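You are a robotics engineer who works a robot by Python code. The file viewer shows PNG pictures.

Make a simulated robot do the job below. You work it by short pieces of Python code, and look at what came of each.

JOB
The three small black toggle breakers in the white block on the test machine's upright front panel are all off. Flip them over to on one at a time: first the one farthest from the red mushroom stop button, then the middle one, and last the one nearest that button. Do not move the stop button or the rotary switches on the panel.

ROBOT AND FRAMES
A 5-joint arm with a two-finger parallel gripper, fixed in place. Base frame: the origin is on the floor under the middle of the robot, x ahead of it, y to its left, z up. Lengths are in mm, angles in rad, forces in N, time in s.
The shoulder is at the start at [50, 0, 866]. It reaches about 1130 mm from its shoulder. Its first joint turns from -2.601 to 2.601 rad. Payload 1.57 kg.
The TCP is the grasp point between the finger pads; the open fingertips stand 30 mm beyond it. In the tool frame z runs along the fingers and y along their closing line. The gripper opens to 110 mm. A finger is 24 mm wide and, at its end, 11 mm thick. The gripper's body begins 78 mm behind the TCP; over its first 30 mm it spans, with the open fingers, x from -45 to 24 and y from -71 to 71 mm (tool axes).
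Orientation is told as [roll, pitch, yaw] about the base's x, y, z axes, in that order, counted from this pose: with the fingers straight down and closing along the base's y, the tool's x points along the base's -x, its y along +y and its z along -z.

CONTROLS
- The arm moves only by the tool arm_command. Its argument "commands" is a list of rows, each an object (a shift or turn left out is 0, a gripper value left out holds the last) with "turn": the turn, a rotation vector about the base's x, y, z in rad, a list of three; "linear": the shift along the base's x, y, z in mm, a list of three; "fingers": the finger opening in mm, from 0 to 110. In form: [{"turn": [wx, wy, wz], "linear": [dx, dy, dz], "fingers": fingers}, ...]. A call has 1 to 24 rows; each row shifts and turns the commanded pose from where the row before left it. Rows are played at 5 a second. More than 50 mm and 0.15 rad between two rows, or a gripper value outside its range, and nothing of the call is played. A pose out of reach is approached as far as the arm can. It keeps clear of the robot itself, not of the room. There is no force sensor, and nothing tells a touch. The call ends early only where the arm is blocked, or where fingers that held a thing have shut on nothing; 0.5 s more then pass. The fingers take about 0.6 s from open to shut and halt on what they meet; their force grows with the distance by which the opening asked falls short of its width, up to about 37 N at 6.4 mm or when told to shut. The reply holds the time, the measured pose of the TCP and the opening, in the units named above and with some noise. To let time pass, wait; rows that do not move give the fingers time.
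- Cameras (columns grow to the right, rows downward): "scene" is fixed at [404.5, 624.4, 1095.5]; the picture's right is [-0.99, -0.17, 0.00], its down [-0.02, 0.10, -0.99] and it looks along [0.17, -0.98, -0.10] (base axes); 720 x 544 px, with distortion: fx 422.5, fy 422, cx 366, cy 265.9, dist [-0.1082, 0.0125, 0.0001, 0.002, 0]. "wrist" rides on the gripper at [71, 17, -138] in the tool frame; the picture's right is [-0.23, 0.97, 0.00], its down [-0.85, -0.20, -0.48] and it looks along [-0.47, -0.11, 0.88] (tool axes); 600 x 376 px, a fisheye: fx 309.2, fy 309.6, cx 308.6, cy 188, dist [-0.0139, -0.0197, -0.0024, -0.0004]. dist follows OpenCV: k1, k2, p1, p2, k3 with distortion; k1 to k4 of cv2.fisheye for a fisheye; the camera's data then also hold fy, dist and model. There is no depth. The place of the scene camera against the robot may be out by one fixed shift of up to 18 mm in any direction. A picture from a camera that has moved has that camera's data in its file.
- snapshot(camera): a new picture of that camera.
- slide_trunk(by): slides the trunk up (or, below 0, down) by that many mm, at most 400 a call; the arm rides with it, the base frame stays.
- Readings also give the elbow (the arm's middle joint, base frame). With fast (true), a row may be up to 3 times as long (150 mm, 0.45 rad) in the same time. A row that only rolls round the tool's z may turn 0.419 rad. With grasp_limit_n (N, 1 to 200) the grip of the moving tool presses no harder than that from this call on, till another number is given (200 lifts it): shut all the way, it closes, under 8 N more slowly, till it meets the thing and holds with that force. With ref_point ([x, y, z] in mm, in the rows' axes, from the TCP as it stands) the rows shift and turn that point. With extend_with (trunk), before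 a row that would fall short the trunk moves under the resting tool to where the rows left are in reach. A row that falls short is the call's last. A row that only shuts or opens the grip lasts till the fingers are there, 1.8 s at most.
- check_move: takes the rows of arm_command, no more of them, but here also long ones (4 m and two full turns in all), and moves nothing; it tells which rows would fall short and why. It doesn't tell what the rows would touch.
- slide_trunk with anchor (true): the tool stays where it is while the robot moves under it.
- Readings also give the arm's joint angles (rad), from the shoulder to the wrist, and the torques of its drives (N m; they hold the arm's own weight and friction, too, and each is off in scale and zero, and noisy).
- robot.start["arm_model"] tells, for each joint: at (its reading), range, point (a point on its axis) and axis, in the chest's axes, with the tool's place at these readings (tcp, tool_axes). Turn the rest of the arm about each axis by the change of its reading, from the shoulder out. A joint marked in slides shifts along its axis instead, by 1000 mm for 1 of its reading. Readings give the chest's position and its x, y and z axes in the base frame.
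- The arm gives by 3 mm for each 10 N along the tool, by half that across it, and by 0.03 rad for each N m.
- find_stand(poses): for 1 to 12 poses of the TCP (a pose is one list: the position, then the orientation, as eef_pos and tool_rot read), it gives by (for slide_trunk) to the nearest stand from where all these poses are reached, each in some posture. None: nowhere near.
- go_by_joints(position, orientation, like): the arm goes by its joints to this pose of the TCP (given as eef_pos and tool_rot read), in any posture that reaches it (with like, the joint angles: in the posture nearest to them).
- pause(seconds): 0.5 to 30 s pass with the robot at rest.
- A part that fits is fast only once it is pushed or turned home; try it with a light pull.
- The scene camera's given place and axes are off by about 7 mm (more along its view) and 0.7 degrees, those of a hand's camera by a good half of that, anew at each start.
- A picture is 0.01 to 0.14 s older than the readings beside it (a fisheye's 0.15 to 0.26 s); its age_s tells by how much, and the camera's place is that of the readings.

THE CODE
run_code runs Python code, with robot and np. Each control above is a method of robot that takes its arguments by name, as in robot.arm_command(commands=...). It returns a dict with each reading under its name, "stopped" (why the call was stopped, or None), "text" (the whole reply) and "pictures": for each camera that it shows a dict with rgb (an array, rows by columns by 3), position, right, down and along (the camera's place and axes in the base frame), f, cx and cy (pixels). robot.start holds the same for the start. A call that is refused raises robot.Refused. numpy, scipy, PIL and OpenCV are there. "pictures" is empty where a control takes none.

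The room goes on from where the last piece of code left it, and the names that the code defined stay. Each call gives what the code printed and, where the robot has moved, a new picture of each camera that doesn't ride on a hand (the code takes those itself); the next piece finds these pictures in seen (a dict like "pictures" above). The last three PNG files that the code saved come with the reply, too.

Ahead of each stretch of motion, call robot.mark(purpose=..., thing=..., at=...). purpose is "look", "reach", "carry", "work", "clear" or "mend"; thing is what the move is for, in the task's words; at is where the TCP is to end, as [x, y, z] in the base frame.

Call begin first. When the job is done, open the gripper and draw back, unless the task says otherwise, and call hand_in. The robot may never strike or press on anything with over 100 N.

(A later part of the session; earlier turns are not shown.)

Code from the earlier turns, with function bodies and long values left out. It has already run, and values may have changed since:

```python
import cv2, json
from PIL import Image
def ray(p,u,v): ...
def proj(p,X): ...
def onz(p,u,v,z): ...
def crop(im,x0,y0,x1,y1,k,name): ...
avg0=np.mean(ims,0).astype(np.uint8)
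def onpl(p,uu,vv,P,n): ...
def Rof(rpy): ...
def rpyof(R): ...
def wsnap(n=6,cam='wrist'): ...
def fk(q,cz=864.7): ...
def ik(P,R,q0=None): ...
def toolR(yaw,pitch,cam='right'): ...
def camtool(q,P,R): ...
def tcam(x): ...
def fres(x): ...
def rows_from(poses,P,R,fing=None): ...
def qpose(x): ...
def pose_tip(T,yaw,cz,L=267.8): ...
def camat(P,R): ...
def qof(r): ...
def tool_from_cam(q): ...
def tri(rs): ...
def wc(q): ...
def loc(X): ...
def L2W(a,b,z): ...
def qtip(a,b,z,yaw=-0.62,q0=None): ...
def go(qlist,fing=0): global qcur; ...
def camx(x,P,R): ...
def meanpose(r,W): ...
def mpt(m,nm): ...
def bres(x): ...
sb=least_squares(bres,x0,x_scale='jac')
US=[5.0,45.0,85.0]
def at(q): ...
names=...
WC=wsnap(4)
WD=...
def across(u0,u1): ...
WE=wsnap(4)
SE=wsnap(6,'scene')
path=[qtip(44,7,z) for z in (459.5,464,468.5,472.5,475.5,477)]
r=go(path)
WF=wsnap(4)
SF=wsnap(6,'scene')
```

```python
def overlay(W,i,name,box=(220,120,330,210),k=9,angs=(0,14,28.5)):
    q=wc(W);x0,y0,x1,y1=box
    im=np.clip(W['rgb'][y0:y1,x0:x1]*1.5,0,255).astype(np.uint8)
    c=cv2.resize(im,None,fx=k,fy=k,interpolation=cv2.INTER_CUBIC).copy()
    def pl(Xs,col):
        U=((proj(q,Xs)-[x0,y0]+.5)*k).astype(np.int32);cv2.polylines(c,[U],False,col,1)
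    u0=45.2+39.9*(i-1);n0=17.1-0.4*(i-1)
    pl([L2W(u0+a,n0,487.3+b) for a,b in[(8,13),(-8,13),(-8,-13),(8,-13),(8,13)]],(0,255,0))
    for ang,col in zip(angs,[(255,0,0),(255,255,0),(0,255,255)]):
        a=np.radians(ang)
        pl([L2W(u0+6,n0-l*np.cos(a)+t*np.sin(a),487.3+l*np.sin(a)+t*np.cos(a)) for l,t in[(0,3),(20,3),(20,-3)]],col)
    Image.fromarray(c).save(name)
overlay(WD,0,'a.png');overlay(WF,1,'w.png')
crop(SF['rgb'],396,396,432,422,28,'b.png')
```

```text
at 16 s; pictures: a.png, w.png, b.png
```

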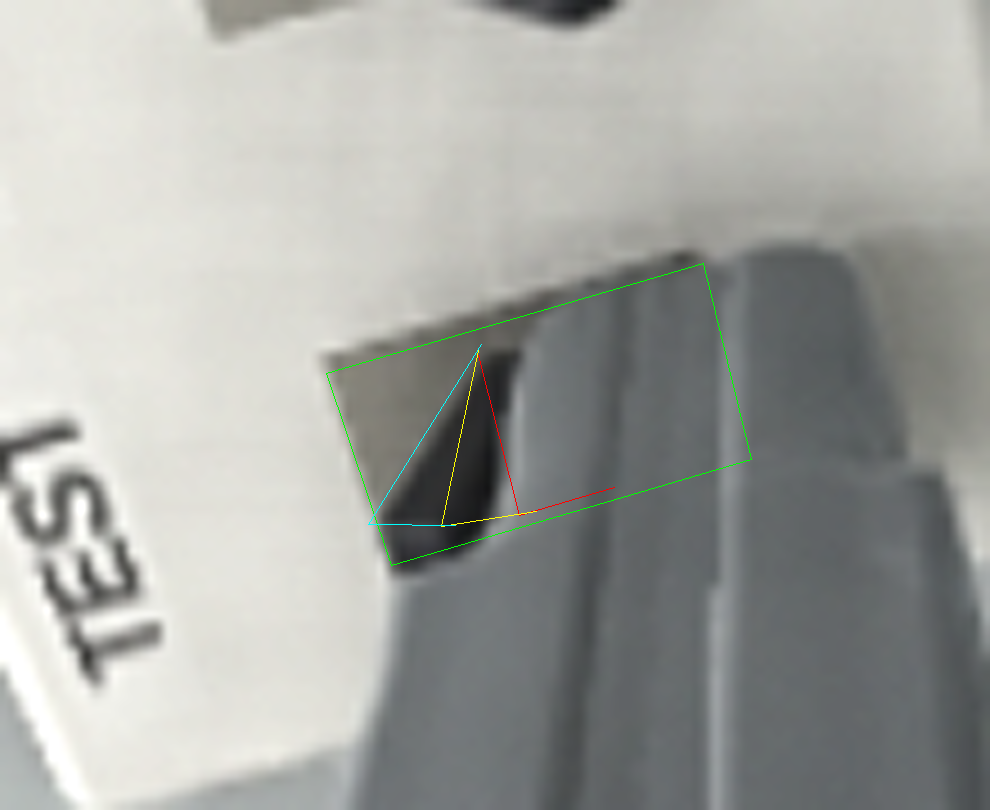

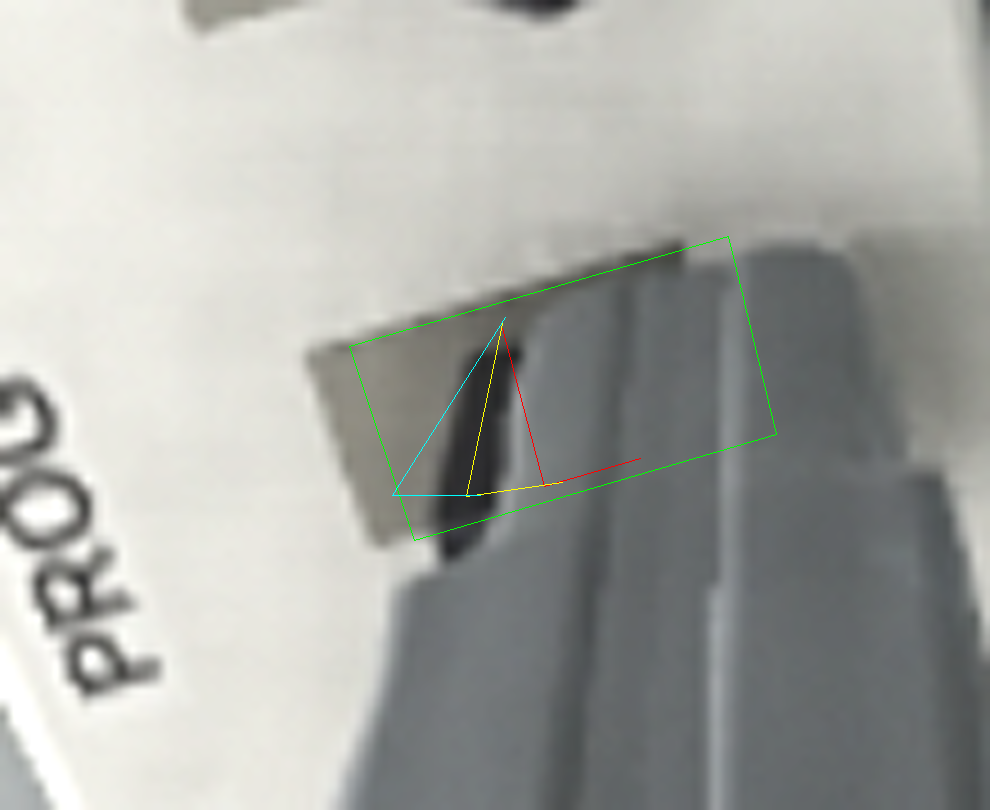

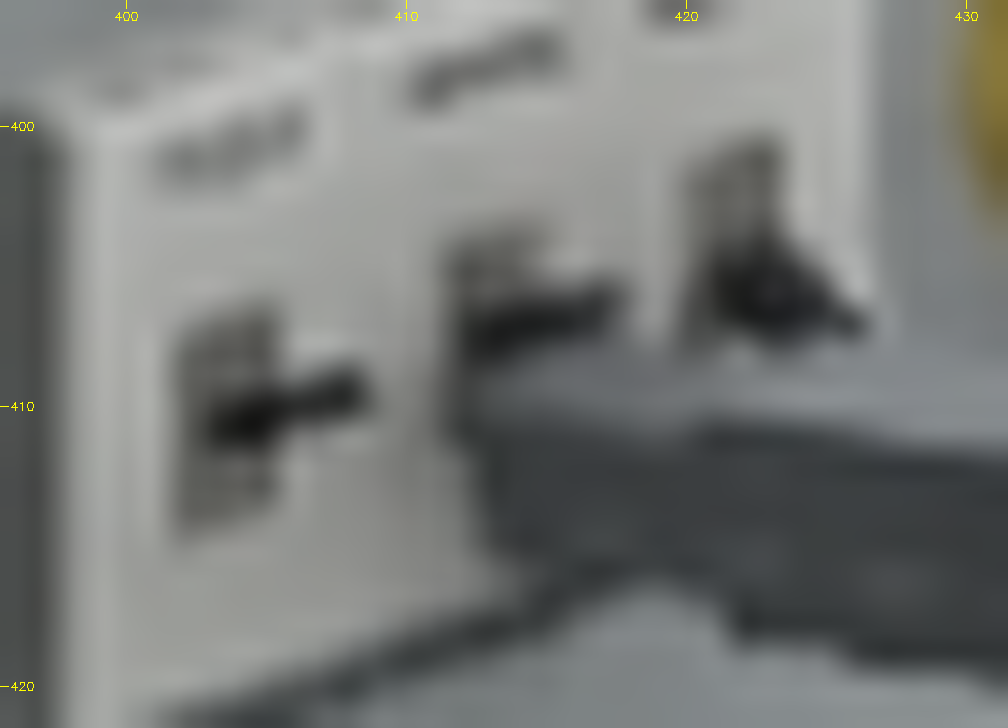

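```python
WF2=wsnap(4);SF2=wsnap(6,'scene');print(WF['age_s'],WF2['age_s'],robot.snapshot(camera='wrist')['text'])
overlay(WF2,1,'w.png');crop(SF2['rgb'],396,396,432,422,28,'b.png')
for W in (WD,WF,WF2):
    P,R=tool_from_cam(W);print(loc(P+30*R[:,2]))
```

```text
0.168 0.168 taken
[  7.6   6.6 476. ]
[ 46.    6.2 478. ]
[ 46.    6.2 478. ]
at 16 s; pictures: w.png, b.png
```

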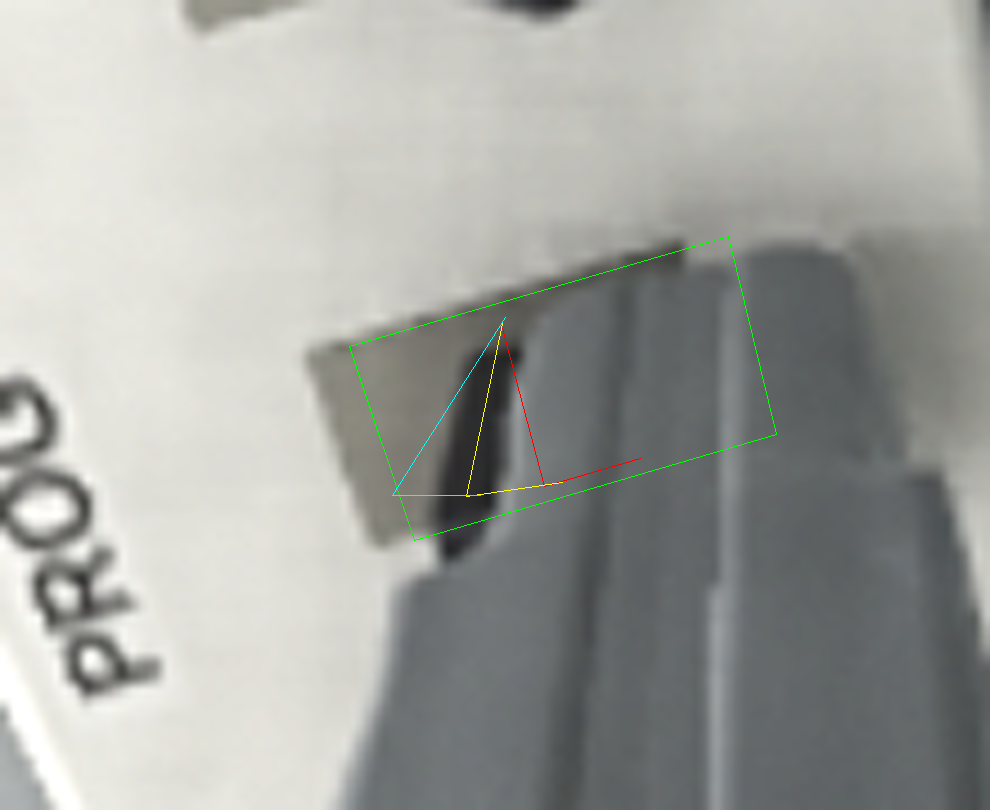

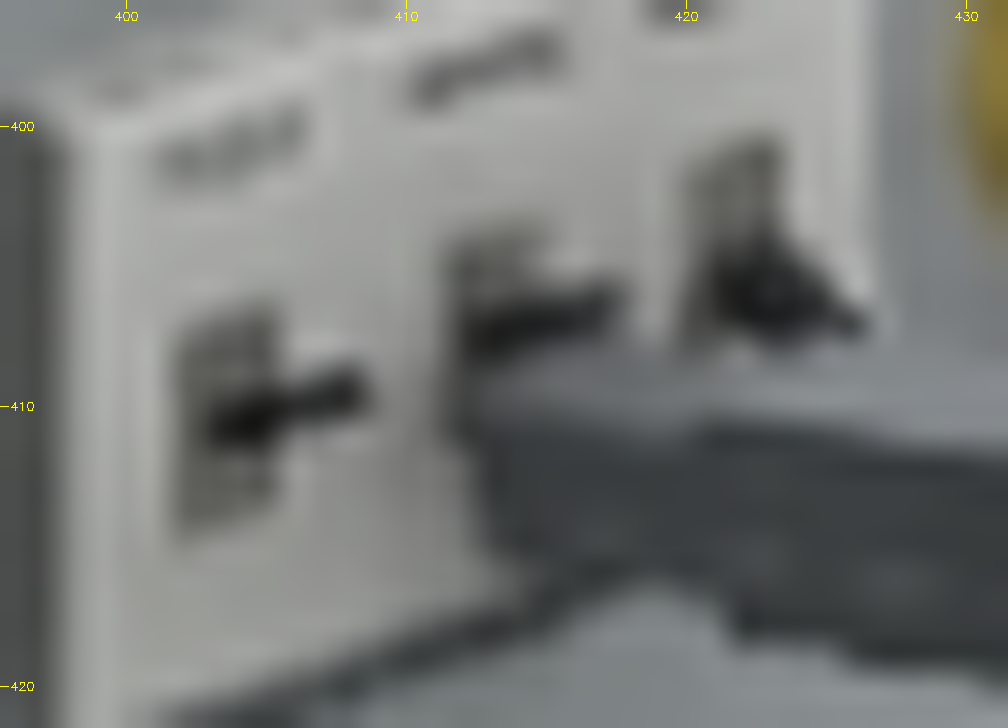

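```python
path=[qtip(44+f*40,b,z,yaw=-0.62-0.05*f) for f,b,z in[(0.02,6.5,473),(0.11,5.5,464),(0.3,5,456.5),(0.6,5,454),(0.87,6.3,454.5),(1,7,456)]]
robot.mark(purpose='reach',thing=names[2],at=at(path[-1]))
r=go(path)
WG=wsnap(4);SG=wsnap(6,'scene')
crop(WG['rgb'],0,0,600,376,2,'w.png');crop(SG['rgb'],396,396,432,422,28,'b.png')
```

```text
time_s: 17.7
eef_pos: [396.5, -707.6, 463.1]
tool_rot: [-1.31, -0.001, 0.9]
width: 0.0
joint angles: [1.286, 0.0, 0.0, 0.068, 1.136, -0.663, -2.789]
joint torques: [-0.42, -0.07, 0.05, -0.32, 0.59, 0.52, 0.01]
elbow: [187.4, -471.1, 523.5]
joints allow a turn about the tool's z of: [5.76, -0.175]
trunk travel left (down, up): [-21.0, 949.0]
chest position: [0.2, 0.1, 524.7]
chest axes: [[1.0, 0.0001, 0.0], [-0.0001, 1.0, 0.0], [0.0, 0.0, 1.0]] None
cmd tip [ 84.   7. 456.] meas tip [ 83.8   6.8 455.4]
at 18 s; pictures: scene, w.png, b.png
```

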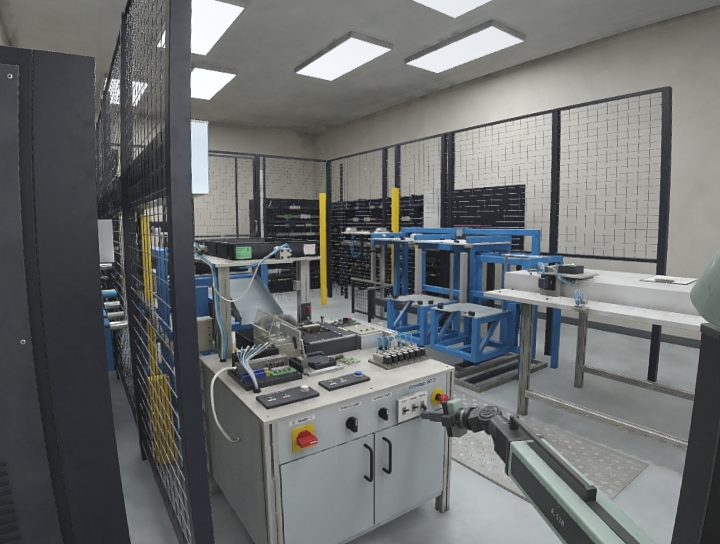

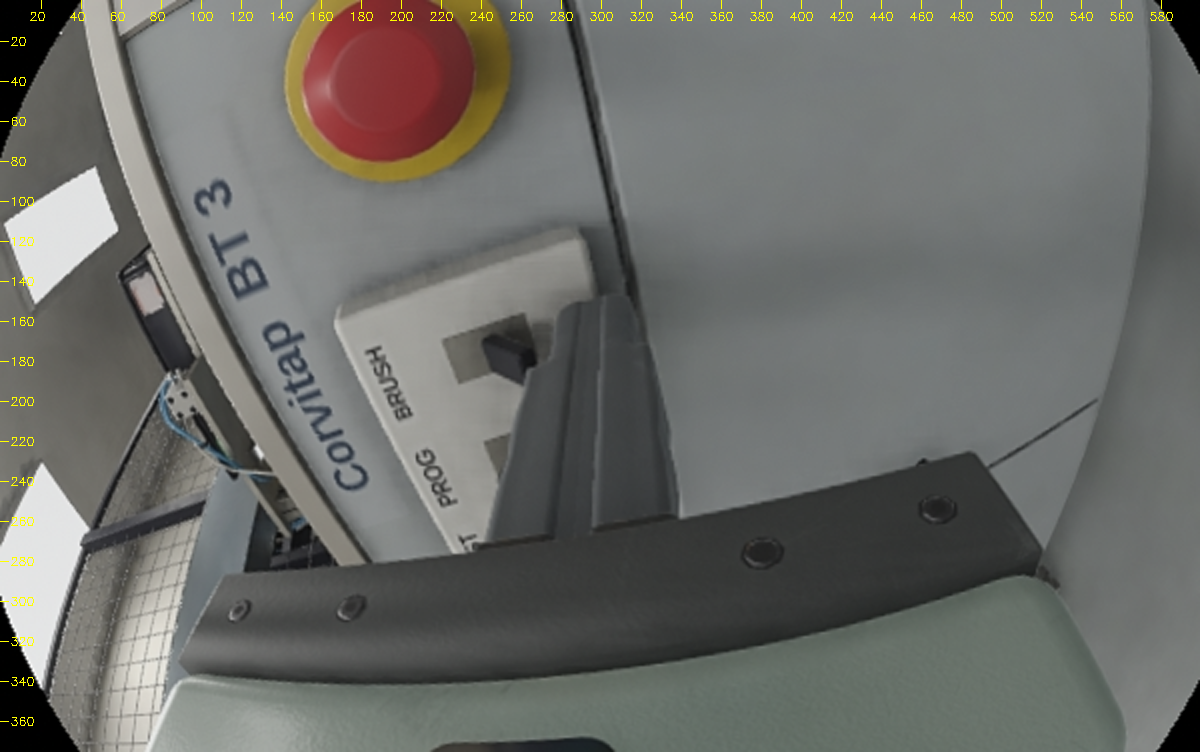

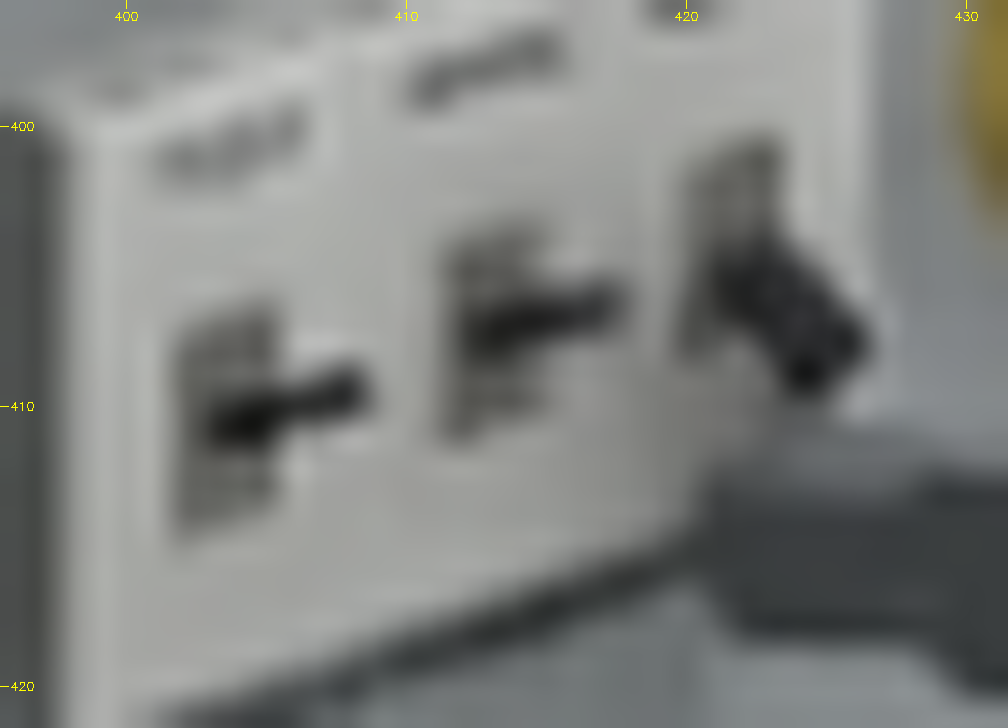

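```python
path=[qtip(84,7,z,yaw=-0.67) for z in (459.5,464,468.5,472.7,476,477.5)]
robot.mark(purpose='work',thing=names[2],at=at(path[-1]))
r=go(path)
WH=wsnap(4);SH=wsnap(6,'scene')
overlay(WH,2,'w.png');crop(SH['rgb'],396,396,432,422,28,'b.png')
qE=qtip(70,-75,415,yaw=-0.55);print(qE,proj(camat(*qpose(qE)),[L2W(a,0,497) for a in US]))
```

```text
time_s: 19.2
eef_pos: [394.4, -708.1, 483.6]
tool_rot: [-1.392, 0.006, 0.902]
width: 0.0
joint angles: [1.292, 0.0, 0.0, 0.066, 1.269, -0.646, -2.902]
joint torques: [-0.62, -0.02, 0.04, 0.73, 0.79, 0.45, 0.0]
elbow: [184.1, -469.5, 523.6]
joints allow a turn about the tool's z of: [5.76, 0.0]
trunk travel left (down, up): [-21.0, 949.0]
chest position: [0.2, 0.1, 524.7]
chest axes: [[1.0, 0.0, 0.0], [0.0, 1.0, 0.0001], [0.0, -0.0001, 1.0]] None
cmd tip [ 84.    7.  477.5] meas tip [ 85.5   6.2 478.3]
[  1.36206009   0.02274081   1.01060236  -0.89422643  -2.76731745 525.89990598] [[189.3176738  220.94159501]
 [171.10427306 185.4930752 ]
 [151.35180841 143.05375254]]
at 19 s; pictures: scene, w.png, b.png
```

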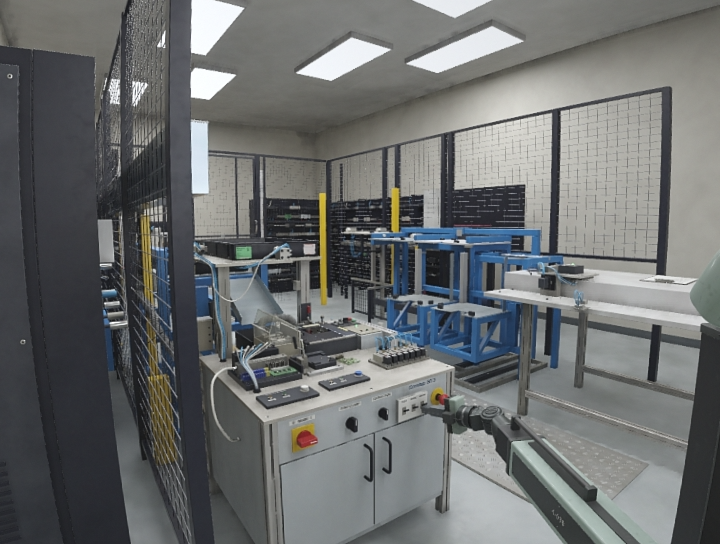

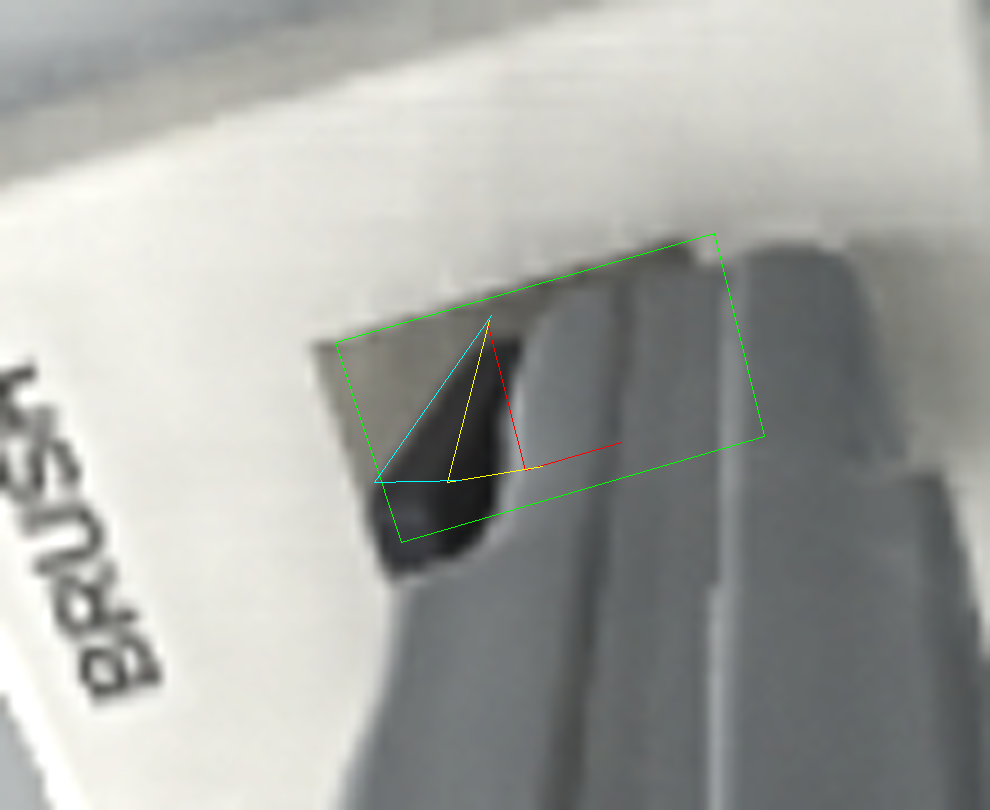

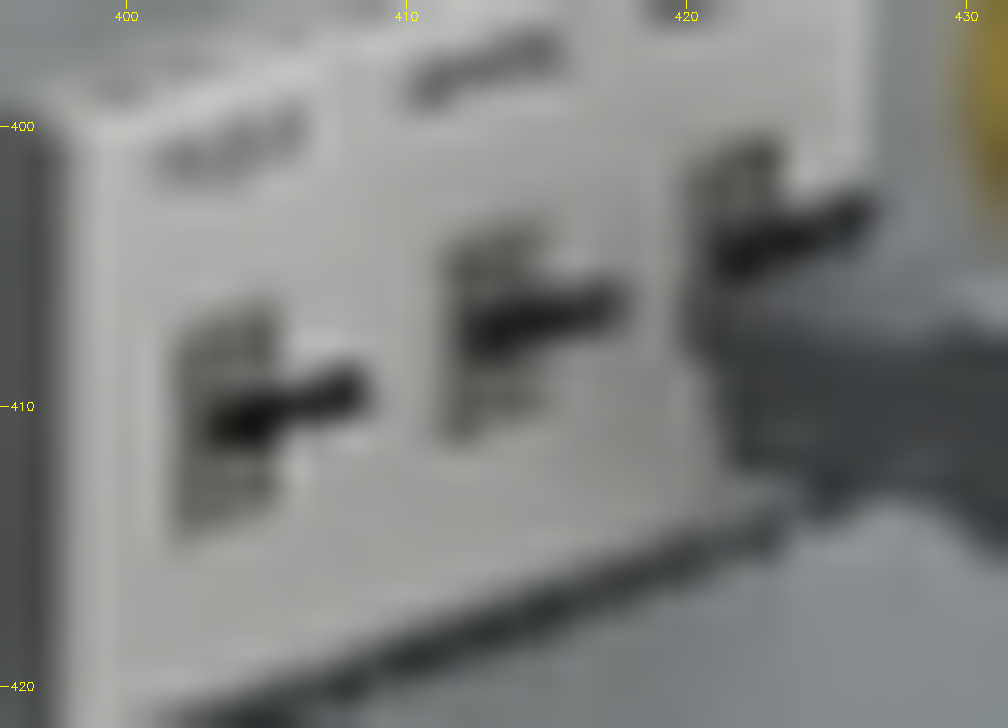

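```python
for a,b,z,y in[(85,-100,400,-0.6),(70,-100,395,-0.6),(60,-95,395,-0.62),(60,-95,385,-0.67),(50,-90,390,-0.65)]:
    q=qtip(a,b,z,yaw=y);P,R=qpose(q);print((a,b,z,y),q.round(3),proj(camat(P,R),[L2W(k,0,497) for k in US]).round().tolist(),loc(P+R@[-12,-66,30]))
```

```text
(85, -100, 400, -0.6) [  1.386   0.007   0.925  -0.897  -2.702 525.9  ] [[174.0, 234.0], [156.0, 201.0], [137.0, 163.0]] [ 67.8 -71.5 458.2]
(70, -100, 395, -0.6) [  1.359   0.001   0.887  -0.885  -2.665 525.9  ] [[160.0, 226.0], [142.0, 192.0], [122.0, 151.0]] [ 52.6 -70.3 452.6]
(60, -95, 395, -0.62) [  1.331  -0.004   0.861  -0.848  -2.625 525.9  ] [[158.0, 224.0], [138.0, 187.0], [118.0, 144.0]] [ 43.2 -65.  452.6]
(60, -95, 385, -0.67) [  1.306  -0.006   0.765  -0.818  -2.522 525.9  ] [[147.0, 239.0], [126.0, 201.0], [104.0, 158.0]] [ 44.4 -61.7 441.1]
(50, -90, 390, -0.65) [  1.295  -0.007   0.795  -0.811  -2.548 525.9  ] [[148.0, 226.0], [127.0, 187.0], [106.0, 142.0]] [ 33.9 -58.2 446.9]
at 19 s; pictures: none, as the robot has not moved
```

```python
N=9;ss=[(1-np.cos(np.pi*(i+1)/N))/2 for i in range(N)]
path=[qtip(84-9*a,7-107*a,477.5-82.5*a,yaw=-0.67+0.08*a) for a in ss]
print(path[-1])
robot.mark(purpose='clear',thing='toggle breakers',at=at(path[-1]))
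r=go(path,[0,0,0,0,20,50,80,110,110])
WI=wsnap(6);SI=wsnap(8,'scene')
crop(WI['rgb'],0,0,600,376,2,'w.png')
Image.fromarray(np.vstack([cv2.resize(a[375:460,280:460],None,fx=6,fy=6,interpolation=cv2.INTER_CUBIC) for a in (avg0,SI['rgb'])])).save('b.png')
overlay(WI,1,'a.png',box=(90,115,210,245),k=8)
```

```text
[  1.369839     0.00503673   0.8978328   -0.90183689  -2.68241548 525.89990598]
time_s: 21.5
eef_pos: [325.9, -630.3, 409.4]
tool_rot: [-1.065, -0.002, 0.981]
width: 109.2
joint angles: [1.374, 0.0, 0.0, 0.005, 0.906, -0.902, -2.686]
joint torques: [-0.43, -0.06, 0.07, -0.45, 0.68, 0.41, 0.01]
elbow: [131.8, -413.9, 524.4]
joints allow a turn about the tool's z of: [5.585, -0.175]
trunk travel left (down, up): [-21.0, 949.0]
chest position: [0.2, 0.1, 524.7]
chest axes: [[1.0, 0.0, 0.0001], [0.0, 1.0, 0.0], [-0.0001, 0.0, 1.0]] None
cmd tip [  75. -100.  395.] meas tip [  76.1 -100.8  394.9]
at 21 s; pictures: scene, w.png, b.png, a.png
```

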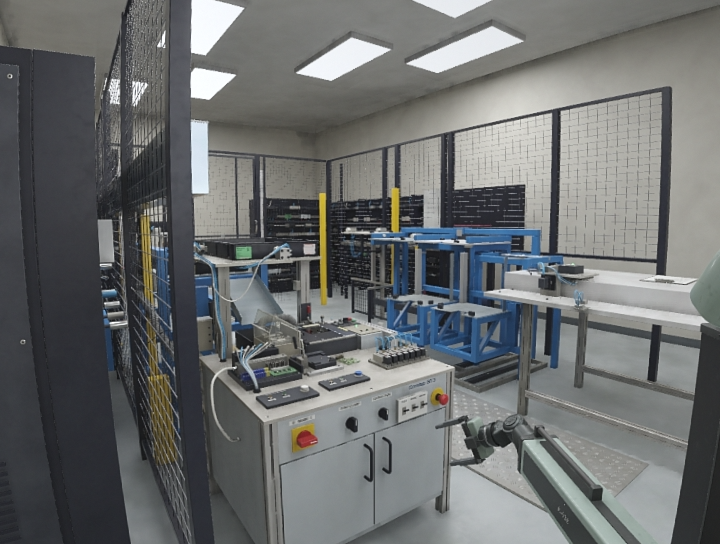

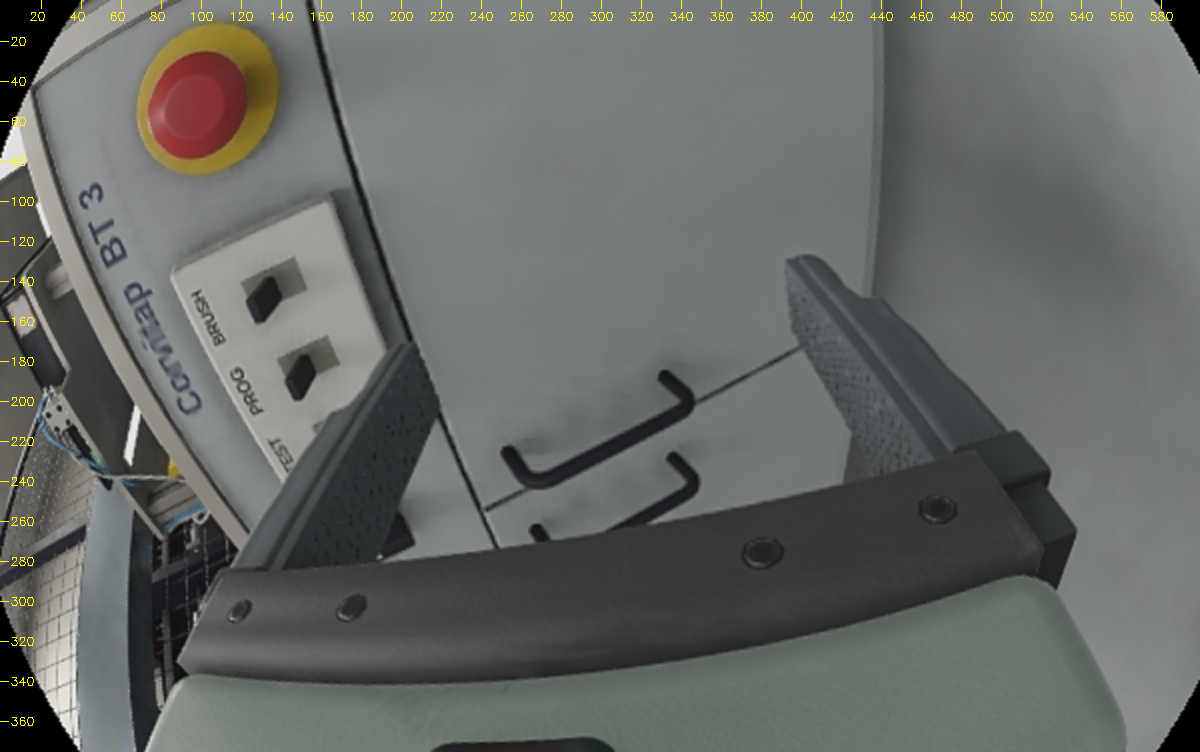

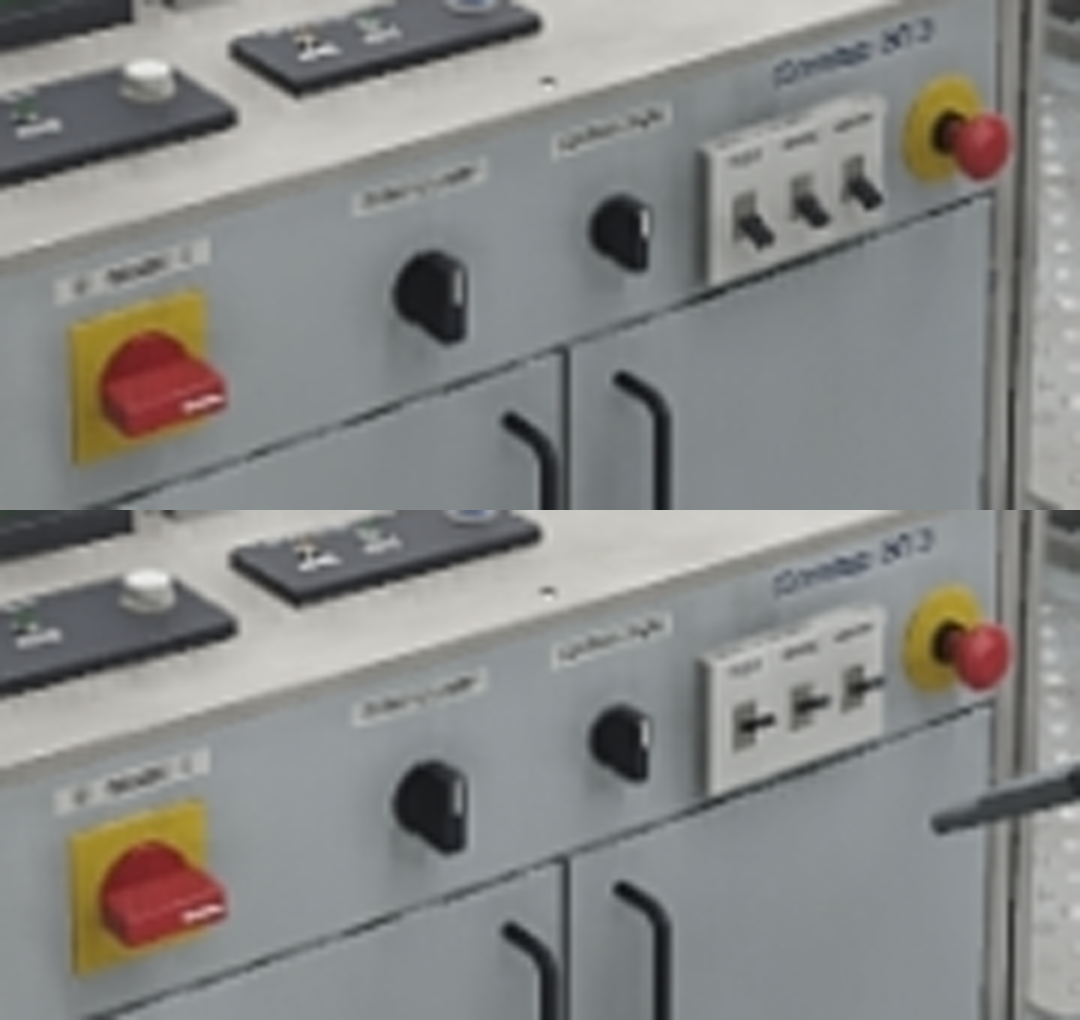

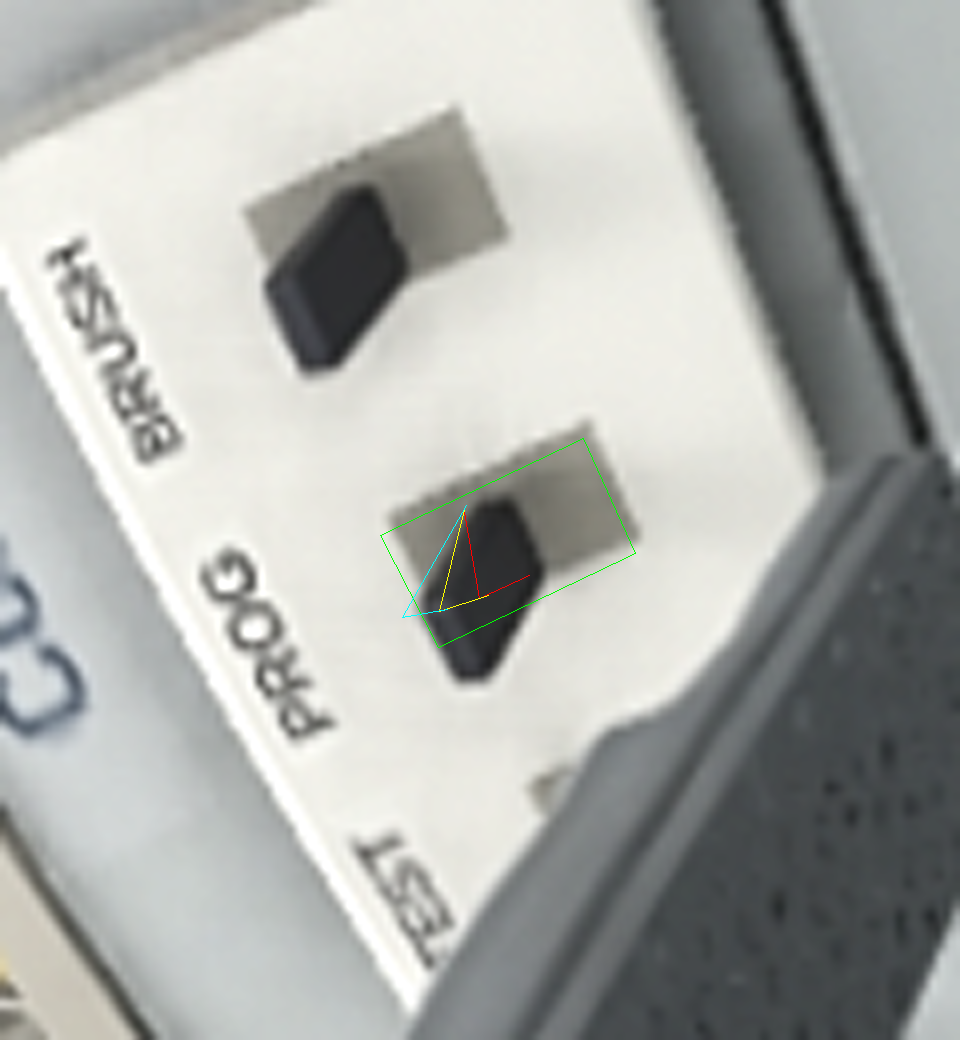

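Request:
hand_in()

```text
Handed in.
```

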